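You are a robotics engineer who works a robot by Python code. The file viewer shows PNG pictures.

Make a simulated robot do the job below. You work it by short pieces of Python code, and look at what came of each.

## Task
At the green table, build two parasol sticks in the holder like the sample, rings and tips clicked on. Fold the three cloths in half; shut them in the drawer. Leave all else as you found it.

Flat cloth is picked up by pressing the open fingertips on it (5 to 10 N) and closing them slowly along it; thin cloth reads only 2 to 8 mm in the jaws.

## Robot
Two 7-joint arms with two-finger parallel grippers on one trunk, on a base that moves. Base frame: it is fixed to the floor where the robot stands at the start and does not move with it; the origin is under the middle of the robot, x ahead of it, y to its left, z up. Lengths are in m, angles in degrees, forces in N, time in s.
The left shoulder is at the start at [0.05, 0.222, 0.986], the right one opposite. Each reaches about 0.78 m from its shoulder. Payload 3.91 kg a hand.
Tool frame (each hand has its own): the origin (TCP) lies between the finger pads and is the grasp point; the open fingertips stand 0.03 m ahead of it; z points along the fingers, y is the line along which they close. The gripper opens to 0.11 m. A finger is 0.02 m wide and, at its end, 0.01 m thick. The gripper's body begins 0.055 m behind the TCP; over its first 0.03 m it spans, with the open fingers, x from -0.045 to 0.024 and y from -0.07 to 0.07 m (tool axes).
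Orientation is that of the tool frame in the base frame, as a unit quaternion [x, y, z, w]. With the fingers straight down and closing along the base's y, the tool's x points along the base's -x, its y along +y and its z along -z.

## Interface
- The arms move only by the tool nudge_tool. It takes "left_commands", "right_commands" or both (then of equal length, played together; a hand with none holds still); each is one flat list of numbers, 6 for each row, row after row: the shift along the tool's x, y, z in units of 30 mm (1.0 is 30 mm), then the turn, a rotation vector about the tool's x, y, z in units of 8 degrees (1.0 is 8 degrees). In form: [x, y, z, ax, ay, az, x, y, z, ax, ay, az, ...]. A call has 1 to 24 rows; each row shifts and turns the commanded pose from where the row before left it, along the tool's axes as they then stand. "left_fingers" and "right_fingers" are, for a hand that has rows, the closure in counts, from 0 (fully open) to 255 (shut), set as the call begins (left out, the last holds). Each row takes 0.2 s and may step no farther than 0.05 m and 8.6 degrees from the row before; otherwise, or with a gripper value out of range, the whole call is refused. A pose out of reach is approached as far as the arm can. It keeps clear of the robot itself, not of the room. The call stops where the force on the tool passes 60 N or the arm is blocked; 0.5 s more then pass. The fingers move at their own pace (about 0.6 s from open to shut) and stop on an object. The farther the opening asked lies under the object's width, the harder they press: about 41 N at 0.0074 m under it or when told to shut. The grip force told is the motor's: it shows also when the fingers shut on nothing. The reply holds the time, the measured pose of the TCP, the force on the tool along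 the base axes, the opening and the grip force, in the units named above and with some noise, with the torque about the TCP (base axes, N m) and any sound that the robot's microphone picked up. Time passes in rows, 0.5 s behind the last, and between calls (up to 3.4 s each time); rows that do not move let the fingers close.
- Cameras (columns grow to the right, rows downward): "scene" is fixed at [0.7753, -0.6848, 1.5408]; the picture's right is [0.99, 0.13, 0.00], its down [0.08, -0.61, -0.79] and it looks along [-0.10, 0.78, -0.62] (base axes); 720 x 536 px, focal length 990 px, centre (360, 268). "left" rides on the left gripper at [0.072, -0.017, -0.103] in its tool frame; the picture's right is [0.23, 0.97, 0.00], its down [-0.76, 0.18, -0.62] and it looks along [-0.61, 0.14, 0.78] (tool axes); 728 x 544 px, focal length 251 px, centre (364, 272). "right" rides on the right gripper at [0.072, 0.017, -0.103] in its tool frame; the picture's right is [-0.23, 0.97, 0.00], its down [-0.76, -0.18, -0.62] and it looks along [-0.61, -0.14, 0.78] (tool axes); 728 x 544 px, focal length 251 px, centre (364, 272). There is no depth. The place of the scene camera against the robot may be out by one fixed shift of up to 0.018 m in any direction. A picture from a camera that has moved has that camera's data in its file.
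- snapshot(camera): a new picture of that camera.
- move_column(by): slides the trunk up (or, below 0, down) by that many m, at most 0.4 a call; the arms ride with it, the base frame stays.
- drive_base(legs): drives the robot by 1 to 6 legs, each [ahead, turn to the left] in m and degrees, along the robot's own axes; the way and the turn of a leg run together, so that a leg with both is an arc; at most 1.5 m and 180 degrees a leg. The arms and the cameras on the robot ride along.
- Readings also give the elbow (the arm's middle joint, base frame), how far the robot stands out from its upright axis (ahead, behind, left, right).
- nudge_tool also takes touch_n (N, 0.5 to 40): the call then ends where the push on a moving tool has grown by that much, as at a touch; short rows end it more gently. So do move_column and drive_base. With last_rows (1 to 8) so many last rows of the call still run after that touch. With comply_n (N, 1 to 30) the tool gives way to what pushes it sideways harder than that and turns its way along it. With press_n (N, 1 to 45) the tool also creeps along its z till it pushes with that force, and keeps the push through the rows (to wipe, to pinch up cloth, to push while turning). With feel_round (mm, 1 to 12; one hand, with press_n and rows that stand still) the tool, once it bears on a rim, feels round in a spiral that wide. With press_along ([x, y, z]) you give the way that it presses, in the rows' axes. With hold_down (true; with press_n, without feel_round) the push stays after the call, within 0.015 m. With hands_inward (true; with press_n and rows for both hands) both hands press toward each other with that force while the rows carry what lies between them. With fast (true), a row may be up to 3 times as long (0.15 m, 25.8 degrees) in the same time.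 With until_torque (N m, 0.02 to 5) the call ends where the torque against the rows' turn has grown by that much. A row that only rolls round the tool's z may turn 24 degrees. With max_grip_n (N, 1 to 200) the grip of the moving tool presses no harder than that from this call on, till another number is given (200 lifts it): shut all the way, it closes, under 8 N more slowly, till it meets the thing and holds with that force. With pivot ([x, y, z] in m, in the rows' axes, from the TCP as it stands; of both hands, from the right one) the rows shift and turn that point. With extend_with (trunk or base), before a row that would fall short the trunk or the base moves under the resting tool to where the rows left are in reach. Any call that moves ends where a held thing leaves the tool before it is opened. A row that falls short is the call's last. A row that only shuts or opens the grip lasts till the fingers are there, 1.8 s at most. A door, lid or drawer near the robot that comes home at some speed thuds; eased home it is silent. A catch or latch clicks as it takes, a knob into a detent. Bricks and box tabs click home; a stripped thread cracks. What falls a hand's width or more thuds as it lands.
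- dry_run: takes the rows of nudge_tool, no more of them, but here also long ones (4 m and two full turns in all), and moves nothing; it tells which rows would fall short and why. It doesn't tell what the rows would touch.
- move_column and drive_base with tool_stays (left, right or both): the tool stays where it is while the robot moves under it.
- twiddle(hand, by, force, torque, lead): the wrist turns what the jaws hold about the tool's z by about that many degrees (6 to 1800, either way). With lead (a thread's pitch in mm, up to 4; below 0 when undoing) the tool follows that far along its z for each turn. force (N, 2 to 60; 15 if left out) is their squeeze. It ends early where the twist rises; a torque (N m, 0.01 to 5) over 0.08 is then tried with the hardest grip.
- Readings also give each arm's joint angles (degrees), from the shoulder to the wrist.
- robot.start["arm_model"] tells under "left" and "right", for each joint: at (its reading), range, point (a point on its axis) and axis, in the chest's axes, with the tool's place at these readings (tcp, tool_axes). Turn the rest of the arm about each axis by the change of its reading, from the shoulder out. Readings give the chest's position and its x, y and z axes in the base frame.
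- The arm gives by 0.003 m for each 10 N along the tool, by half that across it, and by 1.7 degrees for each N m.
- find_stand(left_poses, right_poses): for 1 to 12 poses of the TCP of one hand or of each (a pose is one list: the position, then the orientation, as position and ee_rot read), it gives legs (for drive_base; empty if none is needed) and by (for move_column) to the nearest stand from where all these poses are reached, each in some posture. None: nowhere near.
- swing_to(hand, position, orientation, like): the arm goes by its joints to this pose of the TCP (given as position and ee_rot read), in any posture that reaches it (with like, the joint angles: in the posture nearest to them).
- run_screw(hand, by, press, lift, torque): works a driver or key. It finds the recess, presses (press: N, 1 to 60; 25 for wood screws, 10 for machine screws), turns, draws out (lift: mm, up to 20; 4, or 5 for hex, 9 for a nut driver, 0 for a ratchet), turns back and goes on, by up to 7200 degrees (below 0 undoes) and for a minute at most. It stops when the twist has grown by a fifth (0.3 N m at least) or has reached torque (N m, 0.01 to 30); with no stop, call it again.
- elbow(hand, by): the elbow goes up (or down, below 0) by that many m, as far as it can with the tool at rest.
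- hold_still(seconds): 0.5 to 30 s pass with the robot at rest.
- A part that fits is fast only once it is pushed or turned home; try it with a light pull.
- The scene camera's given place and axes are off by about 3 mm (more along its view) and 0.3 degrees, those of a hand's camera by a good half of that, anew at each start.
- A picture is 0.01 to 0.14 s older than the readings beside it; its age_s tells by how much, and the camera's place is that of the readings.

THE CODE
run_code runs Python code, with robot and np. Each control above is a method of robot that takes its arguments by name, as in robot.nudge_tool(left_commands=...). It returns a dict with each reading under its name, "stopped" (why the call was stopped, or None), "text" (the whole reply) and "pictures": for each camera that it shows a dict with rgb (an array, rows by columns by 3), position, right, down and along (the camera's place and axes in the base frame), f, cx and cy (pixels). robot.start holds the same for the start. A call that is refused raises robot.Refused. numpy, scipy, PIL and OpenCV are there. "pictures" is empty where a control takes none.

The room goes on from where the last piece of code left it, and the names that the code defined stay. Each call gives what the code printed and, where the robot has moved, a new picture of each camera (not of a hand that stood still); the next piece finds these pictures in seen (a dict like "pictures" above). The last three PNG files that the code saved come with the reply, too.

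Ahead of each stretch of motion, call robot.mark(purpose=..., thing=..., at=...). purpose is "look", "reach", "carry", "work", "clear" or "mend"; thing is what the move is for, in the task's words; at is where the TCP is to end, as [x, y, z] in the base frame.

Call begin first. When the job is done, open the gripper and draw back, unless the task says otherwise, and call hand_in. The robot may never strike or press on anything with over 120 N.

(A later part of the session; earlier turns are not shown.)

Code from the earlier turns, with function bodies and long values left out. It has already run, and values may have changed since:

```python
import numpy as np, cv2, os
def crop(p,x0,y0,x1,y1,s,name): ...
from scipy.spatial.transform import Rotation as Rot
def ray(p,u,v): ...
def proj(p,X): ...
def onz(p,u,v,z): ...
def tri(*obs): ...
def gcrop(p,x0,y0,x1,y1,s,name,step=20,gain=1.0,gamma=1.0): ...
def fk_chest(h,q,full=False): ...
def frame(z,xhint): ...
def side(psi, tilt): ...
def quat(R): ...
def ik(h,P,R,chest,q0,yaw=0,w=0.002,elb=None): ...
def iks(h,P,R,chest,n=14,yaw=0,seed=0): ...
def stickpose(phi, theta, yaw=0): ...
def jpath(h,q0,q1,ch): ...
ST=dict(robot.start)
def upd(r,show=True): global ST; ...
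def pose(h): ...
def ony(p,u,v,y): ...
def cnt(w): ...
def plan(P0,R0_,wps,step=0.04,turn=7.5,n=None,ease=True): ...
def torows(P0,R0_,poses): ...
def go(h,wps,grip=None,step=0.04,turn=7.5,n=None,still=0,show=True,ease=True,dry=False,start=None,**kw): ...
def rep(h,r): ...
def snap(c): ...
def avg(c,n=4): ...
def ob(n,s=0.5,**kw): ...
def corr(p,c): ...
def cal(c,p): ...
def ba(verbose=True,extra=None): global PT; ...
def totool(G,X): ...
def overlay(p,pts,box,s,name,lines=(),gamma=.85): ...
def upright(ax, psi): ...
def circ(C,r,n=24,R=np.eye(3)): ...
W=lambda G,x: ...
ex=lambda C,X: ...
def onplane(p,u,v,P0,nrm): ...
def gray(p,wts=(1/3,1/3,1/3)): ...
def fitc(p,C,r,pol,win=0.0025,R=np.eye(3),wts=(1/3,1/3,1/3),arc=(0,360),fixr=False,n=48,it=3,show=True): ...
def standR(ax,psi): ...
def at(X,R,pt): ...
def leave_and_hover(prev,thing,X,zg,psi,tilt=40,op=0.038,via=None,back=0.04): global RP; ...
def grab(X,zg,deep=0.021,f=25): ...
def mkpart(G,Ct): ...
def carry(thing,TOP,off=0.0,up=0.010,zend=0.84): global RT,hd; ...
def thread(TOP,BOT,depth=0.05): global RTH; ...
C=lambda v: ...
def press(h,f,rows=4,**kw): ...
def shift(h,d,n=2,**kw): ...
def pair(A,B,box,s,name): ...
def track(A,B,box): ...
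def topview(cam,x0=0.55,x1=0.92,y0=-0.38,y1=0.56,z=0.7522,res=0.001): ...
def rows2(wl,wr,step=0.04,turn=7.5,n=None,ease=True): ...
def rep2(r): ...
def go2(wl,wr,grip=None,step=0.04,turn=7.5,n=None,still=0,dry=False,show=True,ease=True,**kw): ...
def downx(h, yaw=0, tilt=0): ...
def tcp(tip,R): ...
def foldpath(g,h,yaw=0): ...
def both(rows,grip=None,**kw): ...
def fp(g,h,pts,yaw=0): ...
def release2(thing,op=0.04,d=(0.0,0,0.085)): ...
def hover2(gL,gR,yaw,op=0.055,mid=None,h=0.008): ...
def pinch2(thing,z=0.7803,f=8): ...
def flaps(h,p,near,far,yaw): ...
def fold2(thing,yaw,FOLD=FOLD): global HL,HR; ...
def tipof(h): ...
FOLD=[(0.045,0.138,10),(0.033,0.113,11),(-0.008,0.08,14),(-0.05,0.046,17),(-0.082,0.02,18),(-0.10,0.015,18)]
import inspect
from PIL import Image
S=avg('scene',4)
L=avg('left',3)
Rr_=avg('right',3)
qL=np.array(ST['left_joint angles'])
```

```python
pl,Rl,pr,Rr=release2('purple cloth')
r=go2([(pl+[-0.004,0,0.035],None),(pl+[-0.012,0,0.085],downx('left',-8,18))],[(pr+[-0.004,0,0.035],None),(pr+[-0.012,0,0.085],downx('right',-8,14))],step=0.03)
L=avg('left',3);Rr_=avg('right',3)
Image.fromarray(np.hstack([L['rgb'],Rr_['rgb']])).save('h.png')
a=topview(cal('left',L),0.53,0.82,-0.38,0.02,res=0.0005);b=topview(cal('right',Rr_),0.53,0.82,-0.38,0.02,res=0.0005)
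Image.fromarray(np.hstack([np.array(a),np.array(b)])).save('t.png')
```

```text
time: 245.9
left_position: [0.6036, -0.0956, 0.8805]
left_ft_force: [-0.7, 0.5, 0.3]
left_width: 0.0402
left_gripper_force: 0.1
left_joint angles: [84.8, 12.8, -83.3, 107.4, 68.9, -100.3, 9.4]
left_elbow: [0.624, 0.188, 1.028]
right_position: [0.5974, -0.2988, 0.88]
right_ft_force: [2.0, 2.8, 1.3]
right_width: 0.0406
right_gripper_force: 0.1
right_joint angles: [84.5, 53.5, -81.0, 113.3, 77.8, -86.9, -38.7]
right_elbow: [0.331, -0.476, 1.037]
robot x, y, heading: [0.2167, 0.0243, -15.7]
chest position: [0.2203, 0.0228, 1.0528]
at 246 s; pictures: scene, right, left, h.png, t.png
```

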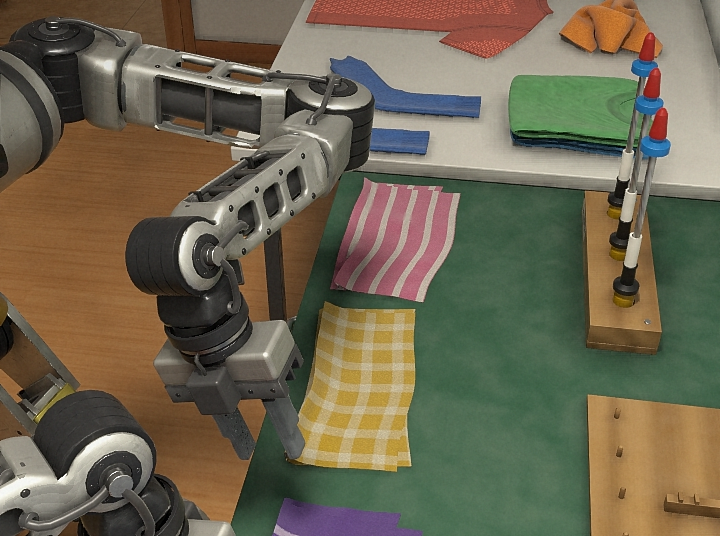

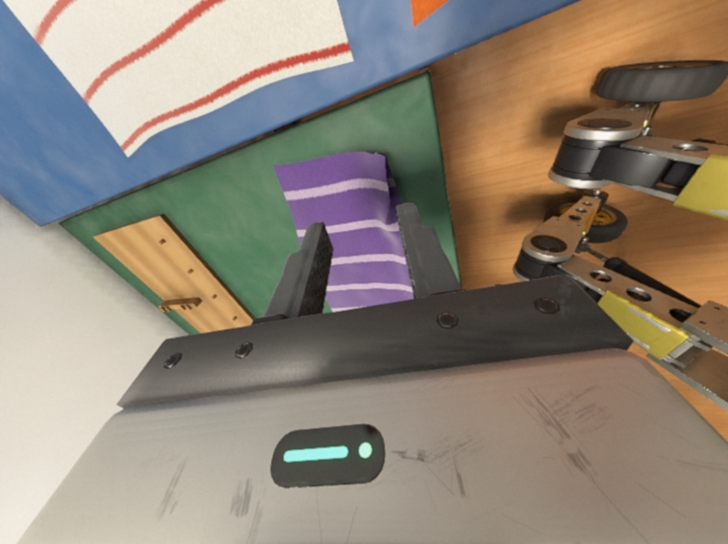

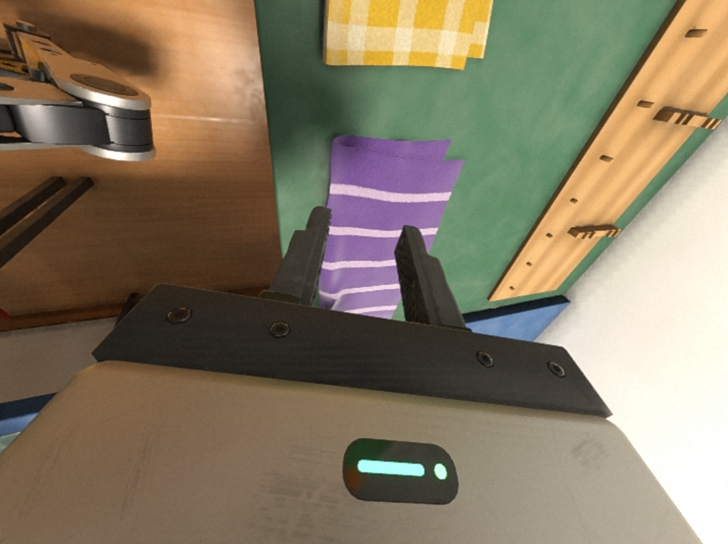

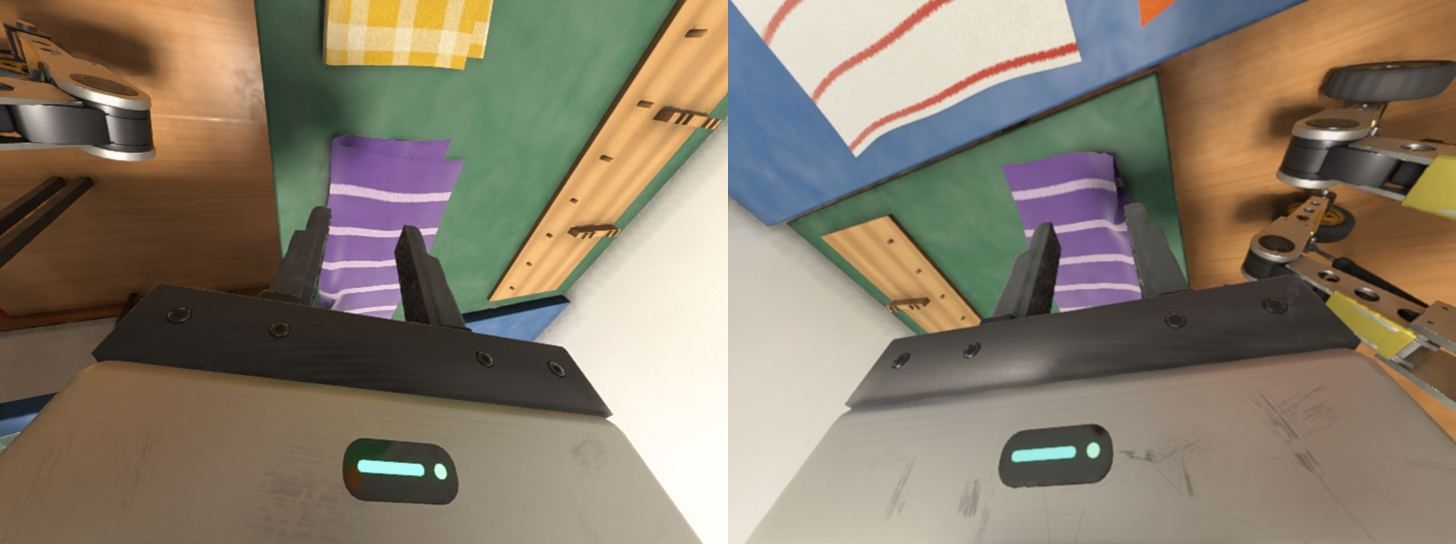

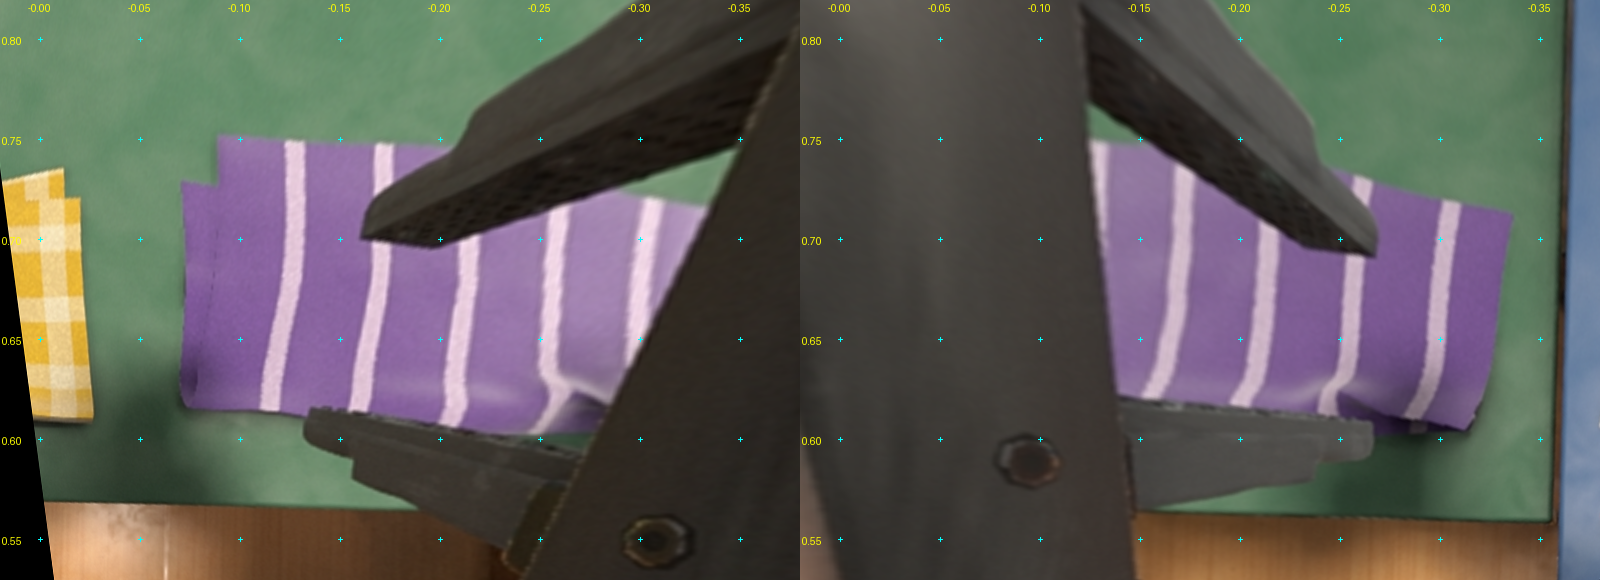

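```python
S=avg('scene',4);topview(cal('scene',S),0.53,0.82,-0.12,0.56,res=0.0005).save('t.png')
qL=np.array(ST['left_joint angles']);qR=np.array(ST['right_joint angles'])
def reach(h,P,R,ch,yaw):
    C=Rot.from_euler('z',yaw,degrees=True).as_matrix();sh=np.array(ch)+C@[0.05,0.222*(1 if h=='left' else -1),0]
    return np.linalg.norm(np.array(P)-R[:,2]*0.19-sh)
for ch,yaw in [((0.138,0.048,1.053),21),((0.126,0.062,1.053),20)]:
    print('chest',ch,yaw);q=qL.copy()
    for P,t,yw in [((0.51,0.19,0.88),18,28),((0.50,0.22,0.78),40,10),((0.51,0.235,0.71),58,-1.5),((0.542,0.235,0.688),58,-1.5),((0.46,0.237,0.688),58,-1.5),((0.38,0.239,0.688),58,-1.5),((0.30,0.241,0.688),58,-1.5),((0.275,0.25,0.71),58,-1.5),((0.29,0.33,0.78),48,-1.5),((0.40,0.40,0.82),25,-1.5),((0.55,0.45,0.84),8,-1.5),((0.62,0.475,0.781),0,-1.5),((0.62,0.475,0.93),0,-1.5),((0.55,0.30,0.93),0,-1.5),((0.55,0.30,0.81),5,-1.5),((0.40,0.30,0.69),10,-1.5),((0.61,0.2,0.781),0,-1.5)]:
        R=downx('left',yw,t);q,e,a,el=ik('left',P,R,np.array(ch),q,yaw)
        print(P,t,np.round(q),round(e,4),round(a,1),el,round(reach('left',P,R,ch,yaw),3))
    q=qR.copy()
    for P,t,yw in [((0.63,0.02,0.88),14,28),((0.61,0.285,0.781),0,-1.5),((0.61,0.285,0.93),0,-1.5),((0.55,0.11,0.93),0,-1.5),((0.55,0.11,0.81),5,-1.5),((0.40,0.11,0.69),10,-1.5),((0.42,0.10,0.82),10,-1.5),((0.61,0.01,0.781),0,-1.5)]:
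        R=downx('right',yw,t);q,e,a,el=ik('right',P,R,np.array(ch),q,yaw)
        print('R',P,t,np.round(q),round(e,4),round(a,1),el,round(reach('right',P,R,ch,yaw),3))
```

```text
chest (0.138, 0.048, 1.053) 21
(0.51, 0.19, 0.88) 18 [  85.   15.  -83.  110.   69. -100.    9.] 0.0 0.0 [0.357 0.431 1.028] 0.37
(0.5, 0.22, 0.78) 40 [  76.   26. -105.  124.   27.  -83.    7.] 0.0 0.0 [0.314 0.474 0.982] 0.312
(0.51, 0.235, 0.71) 58 [  66.   31. -118.  116.  -13.  -66.   14.] 0.0 0.0 [0.277 0.488 0.937] 0.345
(0.542, 0.235, 0.688) 58 [  65.   27. -117.  106.  -13.  -61.   15.] 0.0 0.0 [0.289 0.474 0.93 ] 0.384
(0.46, 0.237, 0.688) 58 [  60.   34. -122.  120.  -22.  -70.   16.] 0.0 0.0 [0.252 0.495 0.918] 0.329
(0.38, 0.239, 0.688) 58 [  54.   40. -128.  129.  -34.  -79.   17.] 0.0 0.0 [0.214 0.508 0.904] 0.289
(0.3, 0.241, 0.688) 58 [  46.   45. -137.  134.  -49.  -87.   18.] 0.0 0.0 [0.174 0.513 0.89 ] 0.268
(0.275, 0.25, 0.71) 58 [  46.   49. -141.  139.  -54.  -89.   16.] 0.0 0.0 [0.155 0.525 0.901] 0.243
(0.29, 0.33, 0.78) 48 [  73.   88. -145.  142.  -54.  -40.   20.] 0.0423 9.4 [0.015 0.557 1.03 ] 0.164
(0.4, 0.4, 0.82) 25 [ 108.   73. -125.  136.   62.  -56.  -41.] 0.0 0.0 [0.101 0.571 1.075] 0.258
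(0.55, 0.45, 0.84) 8 [ 101.   42. -111.   86.   96.  -70.  -70.] 0.0 0.0 [0.253 0.53  1.089] 0.455
(0.62, 0.475, 0.781) 0 [  88.   21. -108.   43.  102.  -76.  -91.] 0.0 0.0 [0.339 0.457 1.037] 0.559
(0.62, 0.475, 0.93) 0 [ 102.   22. -105.   45.  106.  -91.  -91.] 0.0 0.0 [0.332 0.459 1.109] 0.557
(0.55, 0.3, 0.93) 0 [ 109.   24. -104.   87.  107.  -85.  -52.] 0.0 0.0 [0.315 0.467 1.138] 0.451
(0.55, 0.3, 0.81) 5 [  98.   26. -111.   93.   93.  -69.  -46.] 0.0 0.0 [0.321 0.477 1.083] 0.433
(0.4, 0.3, 0.69) 10 [  81.   43. -119.  123.   53.  -61.  -20.] 0.0 0.0 [0.249 0.531 1.006] 0.317
(0.61, 0.2, 0.781) 0 [ 83.   3. -96.  64.  87. -81. -50.] 0.0 0.0 [0.384 0.373 1.015] 0.517
R (0.63, 0.02, 0.88) 14 [ 84.  53. -81. 114.  78. -87. -37.] 0.0 0.0 [ 0.527 -0.282  1.037] 0.354
R (0.61, 0.285, 0.781) 0 [ 78.  -7. -85.  46.  77. -86. -15.] 0.0 0.0 [0.511 0.015 0.993] 0.555
R (0.61, 0.285, 0.93) 0 [  92.   -7.  -78.   47.   83. -101.  -14.] 0.0 0.0 [0.517 0.017 1.07 ] 0.553
R (0.55, 0.11, 0.93) 0 [  87.   30.  -74.  105.   92. -105.    8.] 0.0 0.0 [ 0.561 -0.168  1.045] 0.386
R (0.55, 0.11, 0.81) 5 [ 76.  31. -84. 109.  73. -93.   9.] 0.0 0.0 [ 0.554 -0.177  0.991] 0.372
R (0.4, 0.11, 0.69) 10 [  58.   20. -100.  121.   45.  -94.   36.] 0.0 0.0 [ 0.518 -0.134  0.897] 0.324
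R (0.42, 0.1, 0.82) 10 [  70.   22.  -84.  132.   67. -107.   38.] 0.0 0.0 [ 0.547 -0.134  0.959] 0.275
R (0.61, 0.01, 0.781) 0 [ 68.  48. -78. 106.  75. -90. -12.] 0.0 0.0 [ 0.525 -0.266  0.977] 0.386
chest (0.126, 0.062, 1.053) 20
(0.51, 0.19, 0.88) 18 [  85.   13.  -83.  107.   69. -100.    9.] 0.0 0.0 [0.358 0.431 1.028] 0.382
(0.5, 0.22, 0.78) 40 [  77.   23. -105.  121.   29.  -83.    8.] 0.0 0.0 [0.319 0.475 0.983] 0.323
(0.51, 0.235, 0.71) 58 [  67.   28. -118.  114.  -11.  -68.   15.] 0.0 0.0 [0.285 0.49  0.939] 0.353
(0.542, 0.235, 0.688) 58 [  66.   25. -117.  104.  -11.  -62.   16.] 0.0 0.0 [0.295 0.475 0.931] 0.391
(0.46, 0.237, 0.688) 58 [  62.   31. -122.  118.  -20.  -72.   17.] 0.0 0.0 [0.262 0.496 0.918] 0.336
(0.38, 0.239, 0.688) 58 [  56.   36. -129.  128.  -31.  -82.   18.] 0.0 0.0 [0.229 0.509 0.902] 0.294
(0.3, 0.241, 0.688) 58 [  48.   40. -137.  133.  -45.  -91.   18.] 0.0 0.0 [0.192 0.513 0.882] 0.271
(0.275, 0.25, 0.71) 58 [  48.   43. -141.  138.  -50.  -93.   16.] 0.0 0.0 [0.176 0.525 0.89 ] 0.245
(0.29, 0.33, 0.78) 48 [  70.   79. -145.  142.  -52.  -50.   21.] 0.0458 9.6 [0.052 0.58  1.015] 0.161
(0.4, 0.4, 0.82) 25 [ 107.   70. -124.  136.   61.  -57.  -37.] 0.0 0.0 [0.113 0.585 1.077] 0.258
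(0.55, 0.45, 0.84) 8 [ 100.   41. -109.   86.   95.  -70.  -68.] 0.0 0.0 [0.255 0.539 1.086] 0.457
(0.62, 0.475, 0.781) 0 [  87.   19. -106.   42.  101.  -77.  -90.] 0.0 0.0 [0.339 0.462 1.034] 0.561
(0.62, 0.475, 0.93) 0 [ 102.   20. -104.   43.  105.  -92.  -90.] 0.0 0.0 [0.332 0.464 1.107] 0.559
(0.55, 0.3, 0.93) 0 [ 108.   23. -102.   85.  107.  -86.  -51.] 0.0 0.0 [0.318 0.471 1.134] 0.458
(0.55, 0.3, 0.81) 5 [  97.   24. -109.   91.   92.  -70.  -46.] 0.0 0.0 [0.323 0.481 1.079] 0.44
(0.4, 0.3, 0.69) 10 [  80.   40. -117.  121.   53.  -63.  -19.] 0.0 0.0 [0.255 0.536 1.002] 0.322
(0.61, 0.2, 0.781) 0 [ 82.   0. -95.  60.  86. -82. -51.] 0.0 0.0 [0.381 0.371 1.012] 0.527
R (0.63, 0.02, 0.88) 14 [ 84.  53. -81. 111.  78. -86. -41.] 0.0 0.0 [ 0.508 -0.277  1.037] 0.364
R (0.61, 0.285, 0.781) 0 [ 78.  -6. -85.  45.  77. -86. -17.] 0.0 0.0 [0.501 0.019 0.994] 0.556
R (0.61, 0.285, 0.93) 0 [  93.   -6.  -78.   46.   84. -100.  -16.] 0.0 0.0 [0.506 0.02  1.07 ] 0.554
R (0.55, 0.11, 0.93) 0 [  87.   31.  -74.  104.   91. -105.    5.] 0.0 0.0 [ 0.545 -0.169  1.046] 0.391
R (0.55, 0.11, 0.81) 5 [ 76.  33. -84. 108.  73. -93.   6.] 0.0 0.0 [ 0.537 -0.178  0.992] 0.376
R (0.4, 0.11, 0.69) 10 [ 58.  23. -99. 122.  45. -93.  33.] 0.0 0.0 [ 0.504 -0.142  0.899] 0.32
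R (0.42, 0.1, 0.82) 10 [  70.   26.  -84.  133.   67. -106.   34.] 0.0 0.0 [ 0.533 -0.144  0.962] 0.272
R (0.61, 0.01, 0.781) 0 [ 68.  49. -77. 103.  75. -89. -16.] 0.0 0.0 [ 0.507 -0.26   0.979] 0.396
at 246 s; pictures: t.png
```

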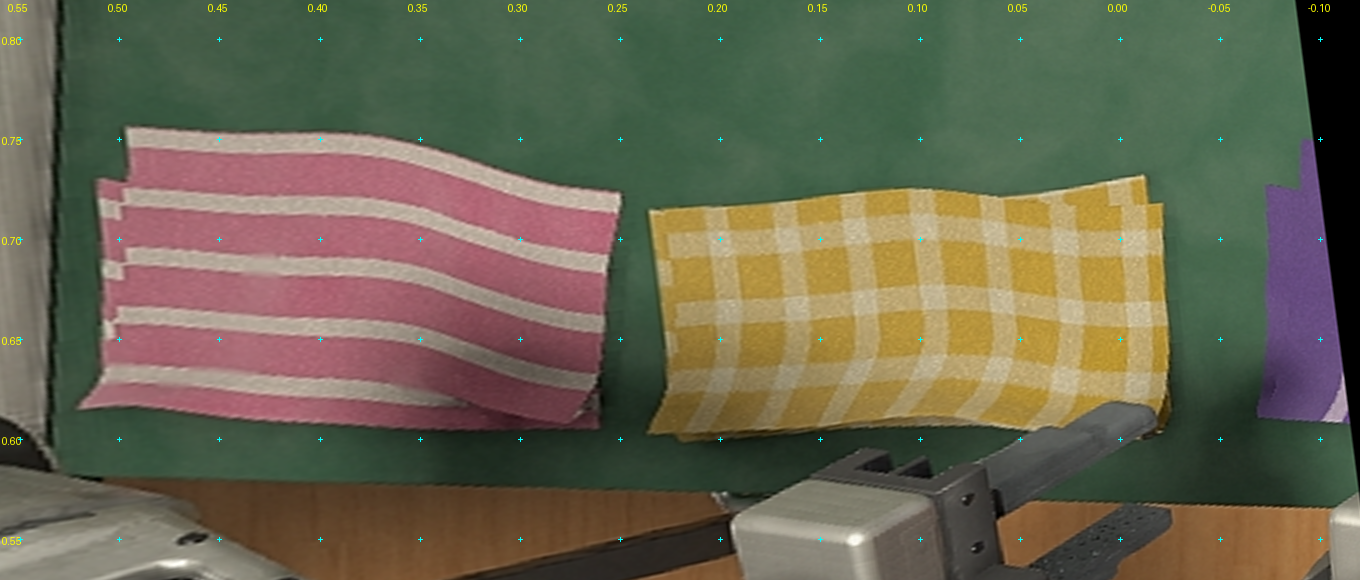

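```python
robot.mark(purpose='reach',thing='drawer',at=[0.542,0.23,0.688])
r=upd(robot.drive_base(legs=[[-0.092,-3],[0,39]]))
L=avg('left',3);S=avg('scene',3)
gcrop(L,100,0,560,320,3,'l.png',step=20)
```

```text
time: 248.9
left_position: [0.5094, 0.1829, 0.8803]
left_ee_rot: [0.504, 0.85, 0.135, 0.079]
left_ft_force: [-0.9, 0.3, -0.4]
left_torque: [-0.05, -0.07, -0.01]
left_width: 0.0402
left_gripper_force: 0.0
left_joint angles: [84.7, 12.9, -83.3, 107.6, 68.9, -100.3, 9.5]
right_position: [0.6263, 0.0152, 0.8793]
right_ee_rot: [0.854, -0.507, 0.063, -0.103]
right_ft_force: [0.5, 1.1, 0.2]
right_torque: [-0.1, 0.04, -0.18]
right_width: 0.0406
right_gripper_force: 0.2
right_joint angles: [84.4, 53.5, -81.0, 113.2, 77.7, -86.9, -38.7]
robot x, y, heading: [0.1318, 0.051, 20.7]
stands out: [0.5, 0.29, 0.32, 0.51]
chest position: [0.1315, 0.0498, 1.0528]
at 249 s; pictures: scene, right, left, l.png
```

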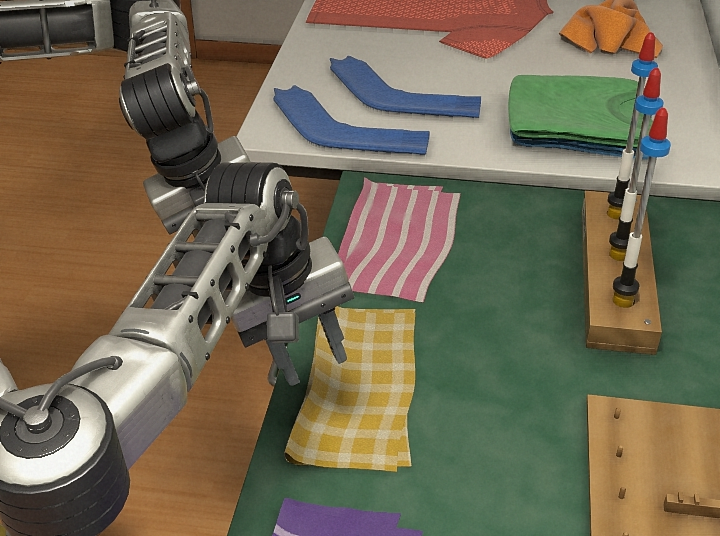

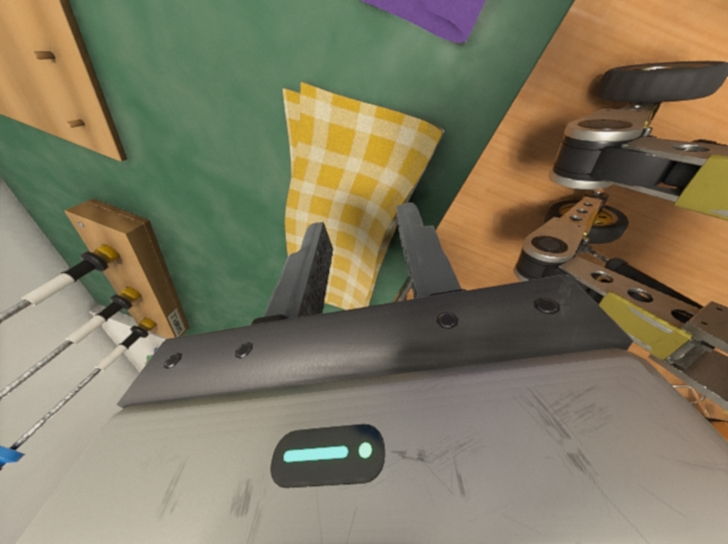

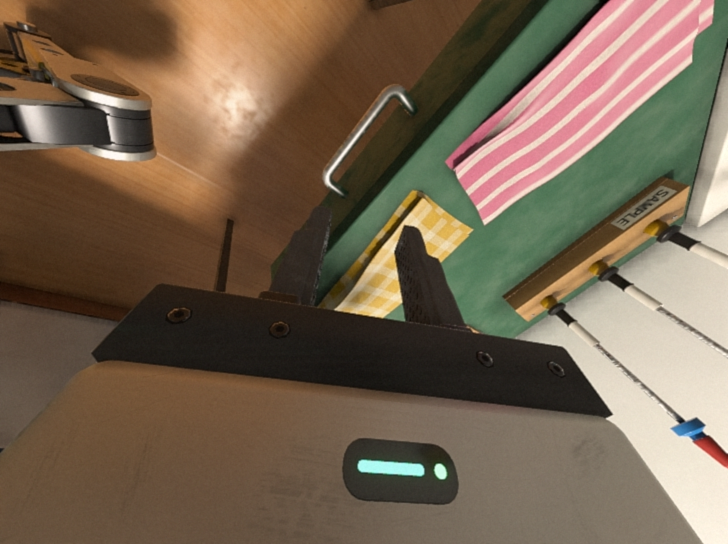

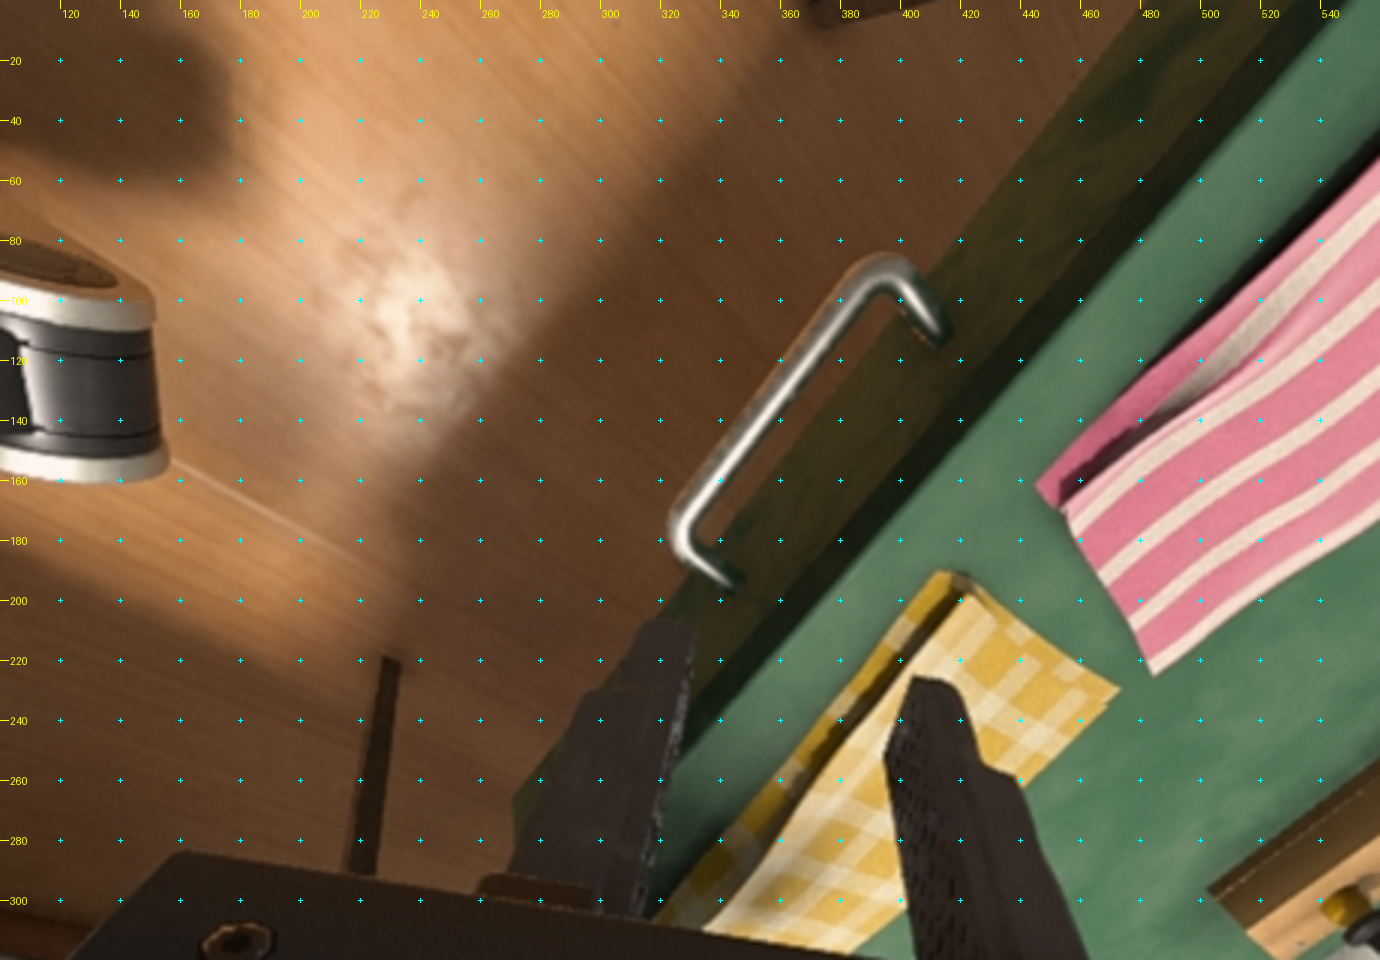

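```python
L0=cal('left',L)
for uv in [(394,91),(326,178),(412,112),(345,194)]:print(uv,onz(L0,*uv,0.68))
Rh=downx('left',-1.5,60)
robot.mark(purpose='reach',thing='drawer handle',at=[0.540,0.224,0.688])
wp=[((0.492,0.205,0.80),downx('left',12,38)),((0.488,0.224,0.728),downx('left',-1.5,57)),((0.502,0.224,0.710),Rh)]
go('left',wp,dry=True)
r=go('left',wp,grip=cnt(0.036),max_grip_n=200)
L1=avg('left',3);gcrop(L1,150,0,600,320,3,'l.png',step=20,gamma=0.7)
```

```text
(394, 91) [0.552 0.278 0.68 ]
(326, 178) [0.548 0.165 0.68 ]
(412, 112) [0.582 0.279 0.68 ]
(345, 194) [0.58  0.163 0.68 ]
9 rows every row is in reach
time: 251.2 | left_position: [0.5016, 0.2248, 0.7101] | left_ee_rot: [0.621, 0.604, 0.347, 0.36] | left_ft_force: [-0.2, 2.3, -1.6] | left_torque: [-0.23, -0.06, -0.12] | left_width: 0.0363 | left_gripper_force: 0.1 | left_joint angles: [66.2, 28.9, -119.8, 115.6, -15.6, -69.0, 16.8] | left_elbow: [0.28, 0.482, 0.935] | left joints allow a turn about the tool's z of: [220.0, -240.0] | chest position: [0.1315, 0.0501, 1.0527]
at 251 s; pictures: scene, left, l.png
```

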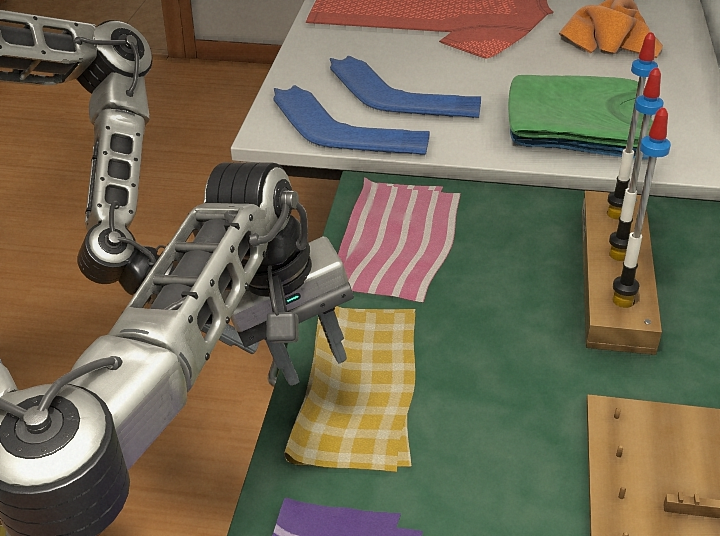

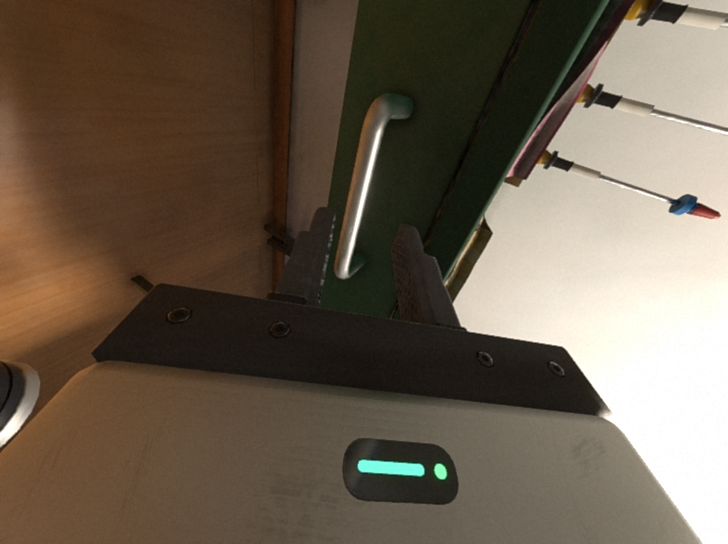

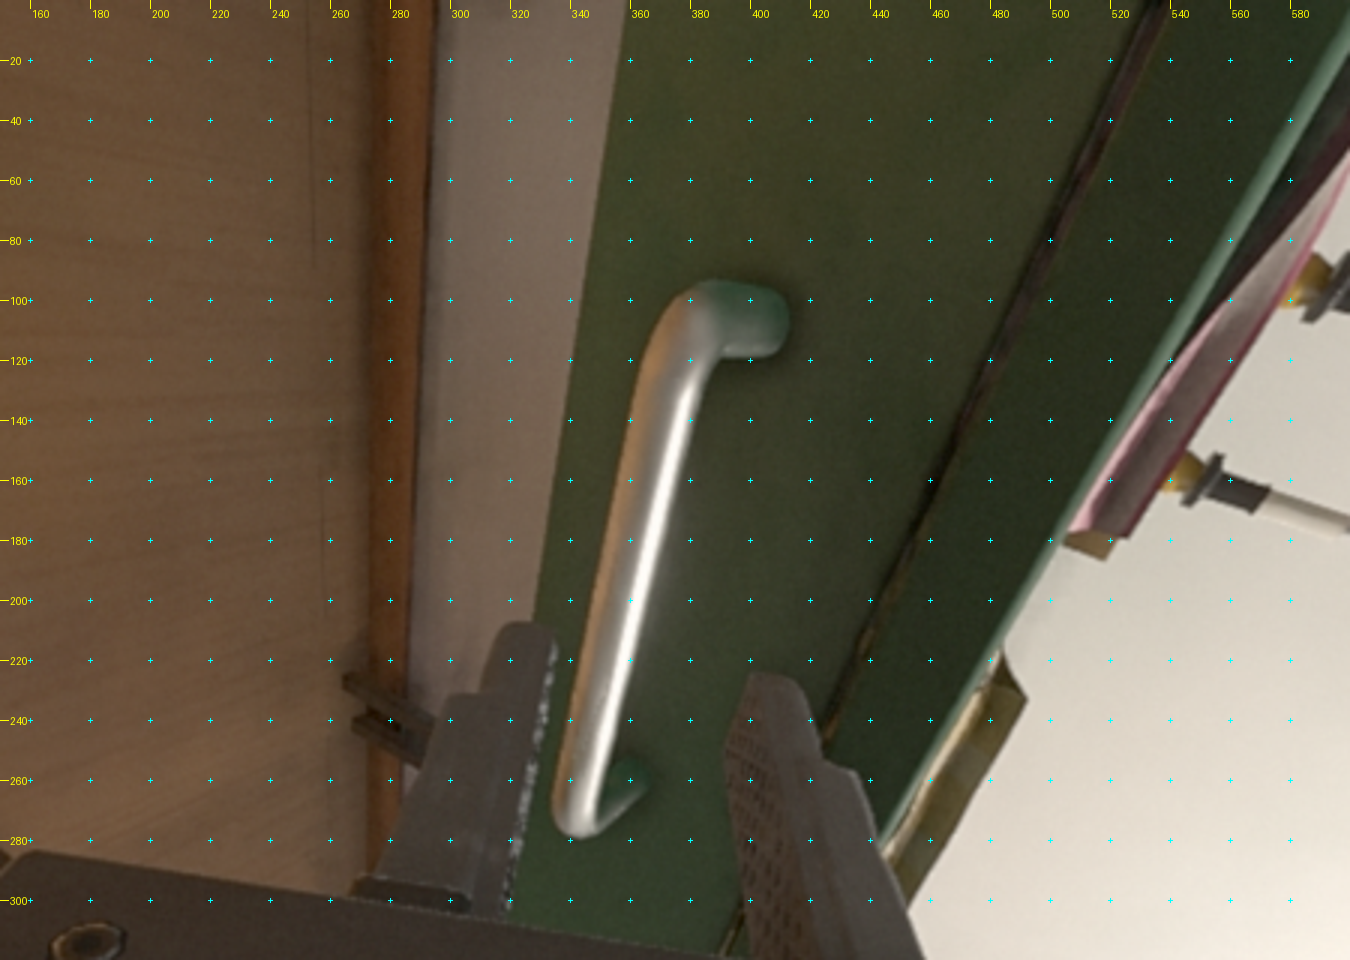

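```python
C1=cal('left',L1)
def plane(c,a,b):
    o,d1=ray(c,*a);_,d2=ray(c,*b);n=np.cross(d1,d2);return n/np.linalg.norm(n),o
n0,o0=plane(L0,(362.7,128.3),(338.3,160));n1,o1=plane(C1,(371.5,140),(346.5,250))
for y in(0.18,0.224,0.27):
    X=np.linalg.solve([n0,n1,[0,1,0]],[n0@o0,n1@o1,y]);print(X,'tool',totool(pose('left'),X) if True else 0)
def tri2(c0,u0,c1,u1):
    A=0;b=0
    for c,u in((c0,u0),(c1,u1)):
        o,d=ray(c,*u);d=d/np.linalg.norm(d);M=np.eye(3)-np.outer(d,d);A=A+M;b=b+M@o
    return np.linalg.solve(A,b)
print('roots',tri2(L0,(413,112),C1,(403,107)),tri2(L0,(345,194),C1,(360,260)))
```

```text
[0.549 0.18  0.677] tool [-0.043 -0.005  0.059]
[0.55  0.224 0.676] tool [ 0.001 -0.005  0.059]
[0.551 0.27  0.676] tool [ 0.047 -0.005  0.059]
roots [0.586 0.282 0.675] [0.581 0.162 0.677]
at 251 s; pictures: none, as the robot has not moved
```

```python
bar=np.array([0.550,0.224,0.676]);OUT=np.array([-1,0.0227,0]);OUT/=np.linalg.norm(OUT)
Pg=bar-0.014*Rh[:,2]
robot.mark(purpose='reach',thing='drawer handle',at=list(Pg))
r=go('left',[(Pg-0.022*Rh[:,2],Rh),(Pg,Rh)],step=0.018)
f0=np.array(ST['left_ft_force'])
if not r['stopped'] and np.linalg.norm(f0)<7:
    r=upd(robot.nudge_tool(left_commands=[0.0]*6,left_fingers=255,max_grip_n=200),False);rep('left',r)
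    if 0.006<ST['left_width']<0.016:
        robot.mark(purpose='work',thing='drawer',at=list(Pg+OUT*0.17))
        v=Rh.T@OUT/0.03;rows=[]
        for s in [0.004,0.008,0.012]+[0.016]*8+[0.012,0.006]:rows+=[float(x) for x in v*s]+[0,0,0]
        r=upd(robot.nudge_tool(left_commands=rows,comply_n=10),False);rep('left',r)
Rr_=avg('right',2)
```

```text
time: 252.5 | left_position: [0.5383, 0.2237, 0.683] | left_ee_rot: [0.62, 0.605, 0.351, 0.356] | left_ft_force: [-0.9, 1.9, -1.2] | left_torque: [-0.19, -0.04, -0.14] | left_width: 0.0363 | left_gripper_force: 0.0 | left_joint angles: [65.0, 24.1, -118.9, 104.4, -14.8, -63.5, 18.6] | left_elbow: [0.295, 0.462, 0.925] | left joints allow a turn about the tool's z of: [220.0, -240.0] | chest position: [0.1315, 0.0501, 1.0521]
time: 253.0 | left_position: [0.5376, 0.2244, 0.682] | left_ee_rot: [0.62, 0.606, 0.35, 0.355] | left_ft_force: [-2.9, 1.8, -1.7] | left_mean force: [-1.75, 1.57, -1.96] | left_torque: [-0.14, -0.17, 0.0] | left_width: 0.0117 | left_gripper_force: 40.9 | left_joint angles: [64.9, 24.2, -119.0, 104.4, -14.8, -63.4, 18.8] | left_elbow: [0.294, 0.463, 0.925] | left joints allow a turn about the tool's z of: [220.0, -240.0] | chest position: [0.1315, 0.0502, 1.0521]
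time: 256.1 | left_position: [0.3804, 0.2283, 0.6821] | left_ee_rot: [0.617, 0.604, 0.354, 0.36] | left_ft_force: [15.4, 1.7, -3.8] | left_torque: [-0.22, -0.32, 0.0] | left_width: 0.0117 | left_gripper_force: 40.9 | left_joint angles: [52.0, 36.6, -127.6, 125.7, -36.5, -81.8, 17.9] | left_elbow: [0.218, 0.496, 0.89] | left hand out of reach, approached as far as the arm can: row 13 (row 13: the arm would meet the robot's body; short by 0.004 m and 0.0 degrees) | left joints allow a turn about the tool's z of: [200.0, -50.0] | chest position: [0.1325, 0.0503, 1.0521]
at 256 s; pictures: scene, left
```

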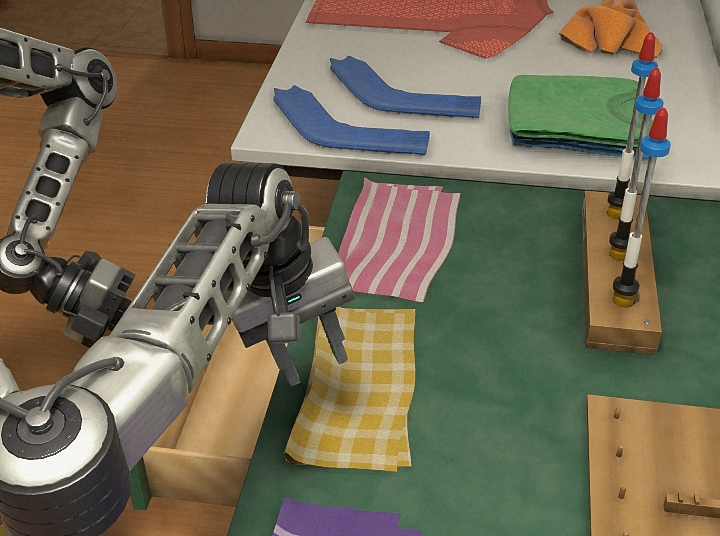

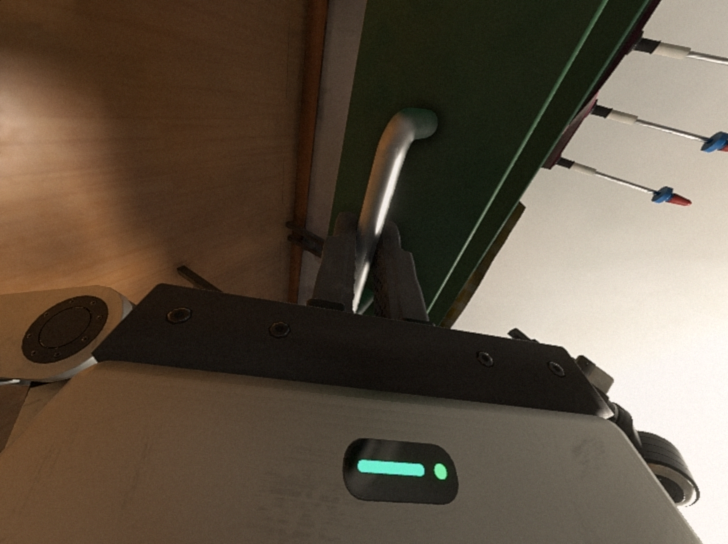

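```python
Image.fromarray(Rr_['rgb']).resize((1092,816)).save('r.png')
P0,R0=pose('left')
def Rv(R,yaw=0,pitch=0):
    return Rot.from_rotvec(np.radians(pitch)*np.array([0.0227,1,0])).as_matrix()@R@Rot.from_euler('y',yaw,degrees=True).as_matrix()
b0=P0+0.014*R0[:,2]
for yaw,pitch in[(0,0),(-15,0),(-25,0),(-35,0),(15,0),(0,15),(0,-15),(-25,12)]:
    wp=[]
    for s in(0.25,0.5,0.75,1):
        R=Rv(R0,yaw*s,pitch*s);wp.append((b0+OUT*0.09*s-0.014*R[:,2],R))
    print(yaw,pitch,R[:,2]);o=go('left',wp,n=6,dry=True,ease=False)
```

```text
0 0 [ 0.871 -0.017 -0.49 ]
6 rows left hand would fall short: row 1, 2, 3, 4, 5, 6 (row 1: the arm would meet the robot's body; short by 0.015 m and 0.0 degrees; no clear posture reaches the last pose from here; it does with the base -0.1 m ahead and 0.0 to the left; it does with the tool turned by [-10.0, 22.0, -18.0] degrees about the base axes; with extend_with the robot looks for a place from which the rows are in reach)
-15 0 [ 0.836 -0.275 -0.474]
6 rows left hand would fall short: row 1, 2, 3, 4, 5, 6 (row 1: the arm would meet the robot's body; short by 0.015 m and 2.0 degrees; the last pose is in reach with the trunk moved by -0.05 m; with extend_with the robot looks for a place from which the rows are in reach)
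-25 0 [ 0.781 -0.438 -0.445]
6 rows left hand would fall short: row 1, 2, 3, 4, 5, 6 (row 1: the arm would meet the robot's body; short by 0.014 m and 4.0 degrees; the last pose is in reach with the trunk moved by -0.05 m; with extend_with the robot looks for a place from which the rows are in reach)
-35 0 [ 0.702 -0.587 -0.403]
6 rows left hand would fall short: row 1, 2, 3, 4, 5, 6 (row 1: the arm would meet the robot's body; short by 0.014 m and 5.0 degrees; the last pose is in reach with the trunk moved by -0.05 m; with extend_with the robot looks for a place from which the rows are in reach)
15 0 [ 0.847  0.243 -0.473]
6 rows left hand would fall short: row 1, 2, 3, 4, 5, 6 (row 1: the arm would meet the robot's body; short by 0.015 m and 2.0 degrees; no clear posture reaches the last pose from here; it does with the base -0.1 m ahead and 0.0 to the left; with extend_with the robot looks for a place from which the rows are in reach)
0 15 [ 0.715 -0.013 -0.699]
6 rows left hand would fall short: row 1, 2, 3, 4, 5, 6 (row 1: the arm would meet the robot's body; short by 0.015 m and 2.0 degrees; no clear posture reaches the last pose from here; it does with the base -0.1 m ahead and 0.0 to the left; it does with the tool turned by [-11.0, 0.0, -11.0] degrees about the base axes; with extend_with the robot looks for a place from which the rows are in reach)
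0 -15 [ 0.969 -0.019 -0.248]
6 rows left hand would fall short: row 1, 2, 3, 4, 5, 6 (row 1: the arm would meet the robot's body; short by 0.015 m and 2.0 degrees; no clear posture reaches the last pose from here; it does with the base -0.1 m ahead and 0.0 to the left; with extend_with the robot looks for a place from which the rows are in reach)
-25 12 [ 0.671 -0.435 -0.6  ]
6 rows left hand would fall short: row 1, 2, 3, 4, 5, 6 (row 1: the arm would meet the robot's body; short by 0.014 m and 4.0 degrees; another posture of the arm reaches the last pose; with extend_with the robot looks for a place from which the rows are in reach)
at 256 s; pictures: scene, r.png
```

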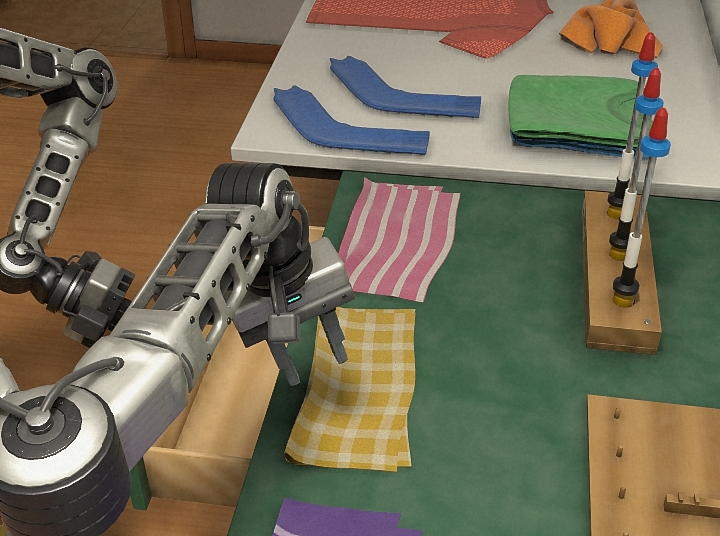

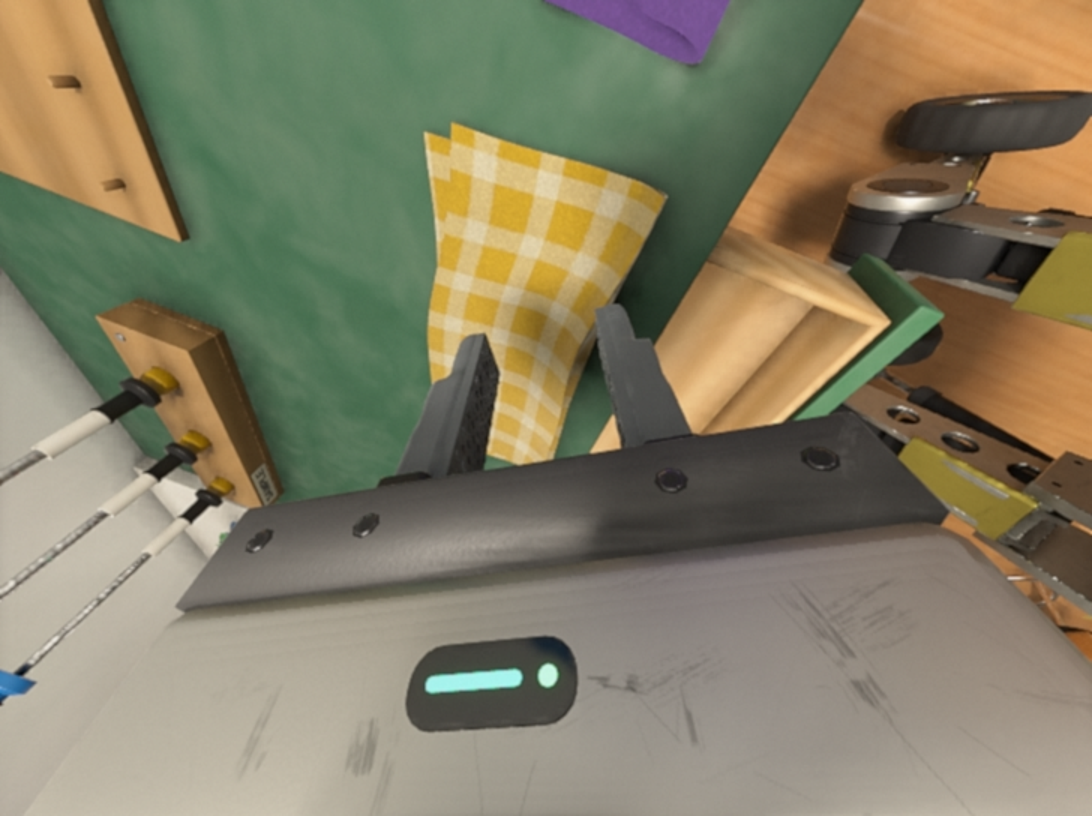

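```python
def mk(yaw,pitch,D,prof=((0.3,0.0),(0.6,0.03),(0.85,0.2),(1,0.5),(1,1))):
    wp=[]
    for s,u in prof:
        R=Rv(R0,yaw*s,pitch*s);wp.append((b0+OUT*D*u-0.014*R[:,2],R))
    return wp
for yaw,pitch,D in[(-25,12,0.08),(-30,10,0.08),(-35,10,0.08),(-30,20,0.08),(-40,10,0.08),(-20,25,0.08)]:
    print(yaw,pitch,D);o=go('left',mk(yaw,pitch,D),n=12,dry=True,ease=False)
```

```text
-25 12 0.08
12 rows every row is in reach
-30 10 0.08
12 rows every row is in reach
-35 10 0.08
12 rows every row is in reach
-30 20 0.08
12 rows every row is in reach
-40 10 0.08
12 rows every row is in reach
-20 25 0.08
12 rows every row is in reach
at 256 s; pictures: scene
```

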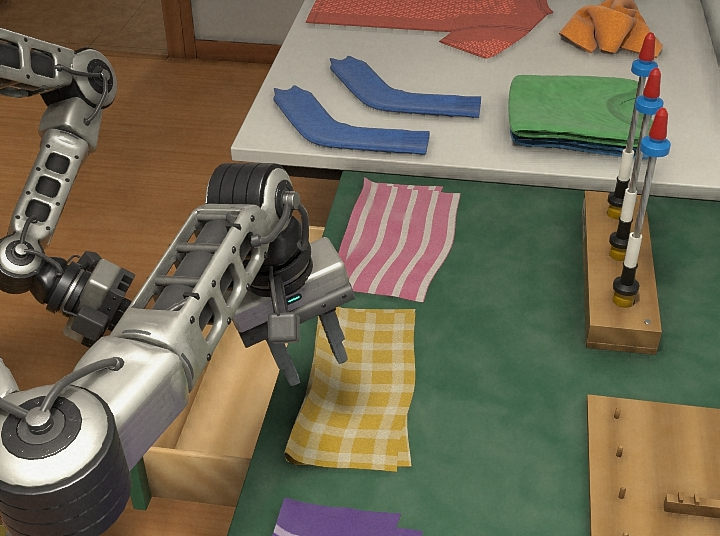

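```python
CR=cal('right',Rr_);ch=np.array(ST['chest position']);Cy=Rot.from_euler('z',20.7,degrees=True).as_matrix()
def sym(uR,uL):
    o,d1=ray(CR,*uR);_,d2=ray(CR,*uL);o=Cy.T@(o-ch*[1,1,0]);d1=Cy.T@d1;d2=Cy.T@d2;M=np.array([1,-1,1])
    A=0;b=0
    for oo,d in((o,d1),(o*M,d2*M)):
        d=d/np.linalg.norm(d);Q=np.eye(3)-np.outer(d,d);A=A+Q;b=b+Q@oo
    X=np.linalg.solve(A,b);return X,Cy@X+ch*[1,1,0]
print('knee',sym((595,155),(543,258)));print('cover low',sym((683,182),(607,308)));print('wheel',sym((660,83),(600,218)))
for uv in[(590,214),(627,210),(580,171),(485,155),(471,176)]:print(uv,[onz(CR,*uv,z) for z in(0.63,0.70,0.725)])
gcrop(Rr_,440,60,728,380,4,'r.png',step=20)
```

```text
knee (array([ 0.15 , -0.116,  0.421]), array([ 0.314, -0.005,  0.421]))
cover low (array([ 0.09 , -0.118,  0.559]), array([ 0.258, -0.028,  0.559]))
wheel (array([-0.092, -0.174,  0.097]), array([ 0.108, -0.145,  0.097]))
(590, 214) [array([0.381, 0.029, 0.63 ]), array([0.43, 0.01, 0.7 ]), array([0.448, 0.003, 0.725])]
(627, 210) [array([0.35 , 0.011, 0.63 ]), array([ 0.406, -0.005,  0.7  ]), array([ 0.426, -0.011,  0.725])]
(580, 171) [array([ 0.43, -0.01,  0.63]), array([ 0.469, -0.021,  0.7  ]), array([ 0.483, -0.025,  0.725])]
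(485, 155) [array([0.536, 0.008, 0.63 ]), array([ 0.554, -0.007,  0.7  ]), array([ 0.56 , -0.012,  0.725])]
(471, 176) [array([0.537, 0.036, 0.63 ]), array([0.555, 0.015, 0.7  ]), array([0.561, 0.008, 0.725])]
at 256 s; pictures: r.png
```

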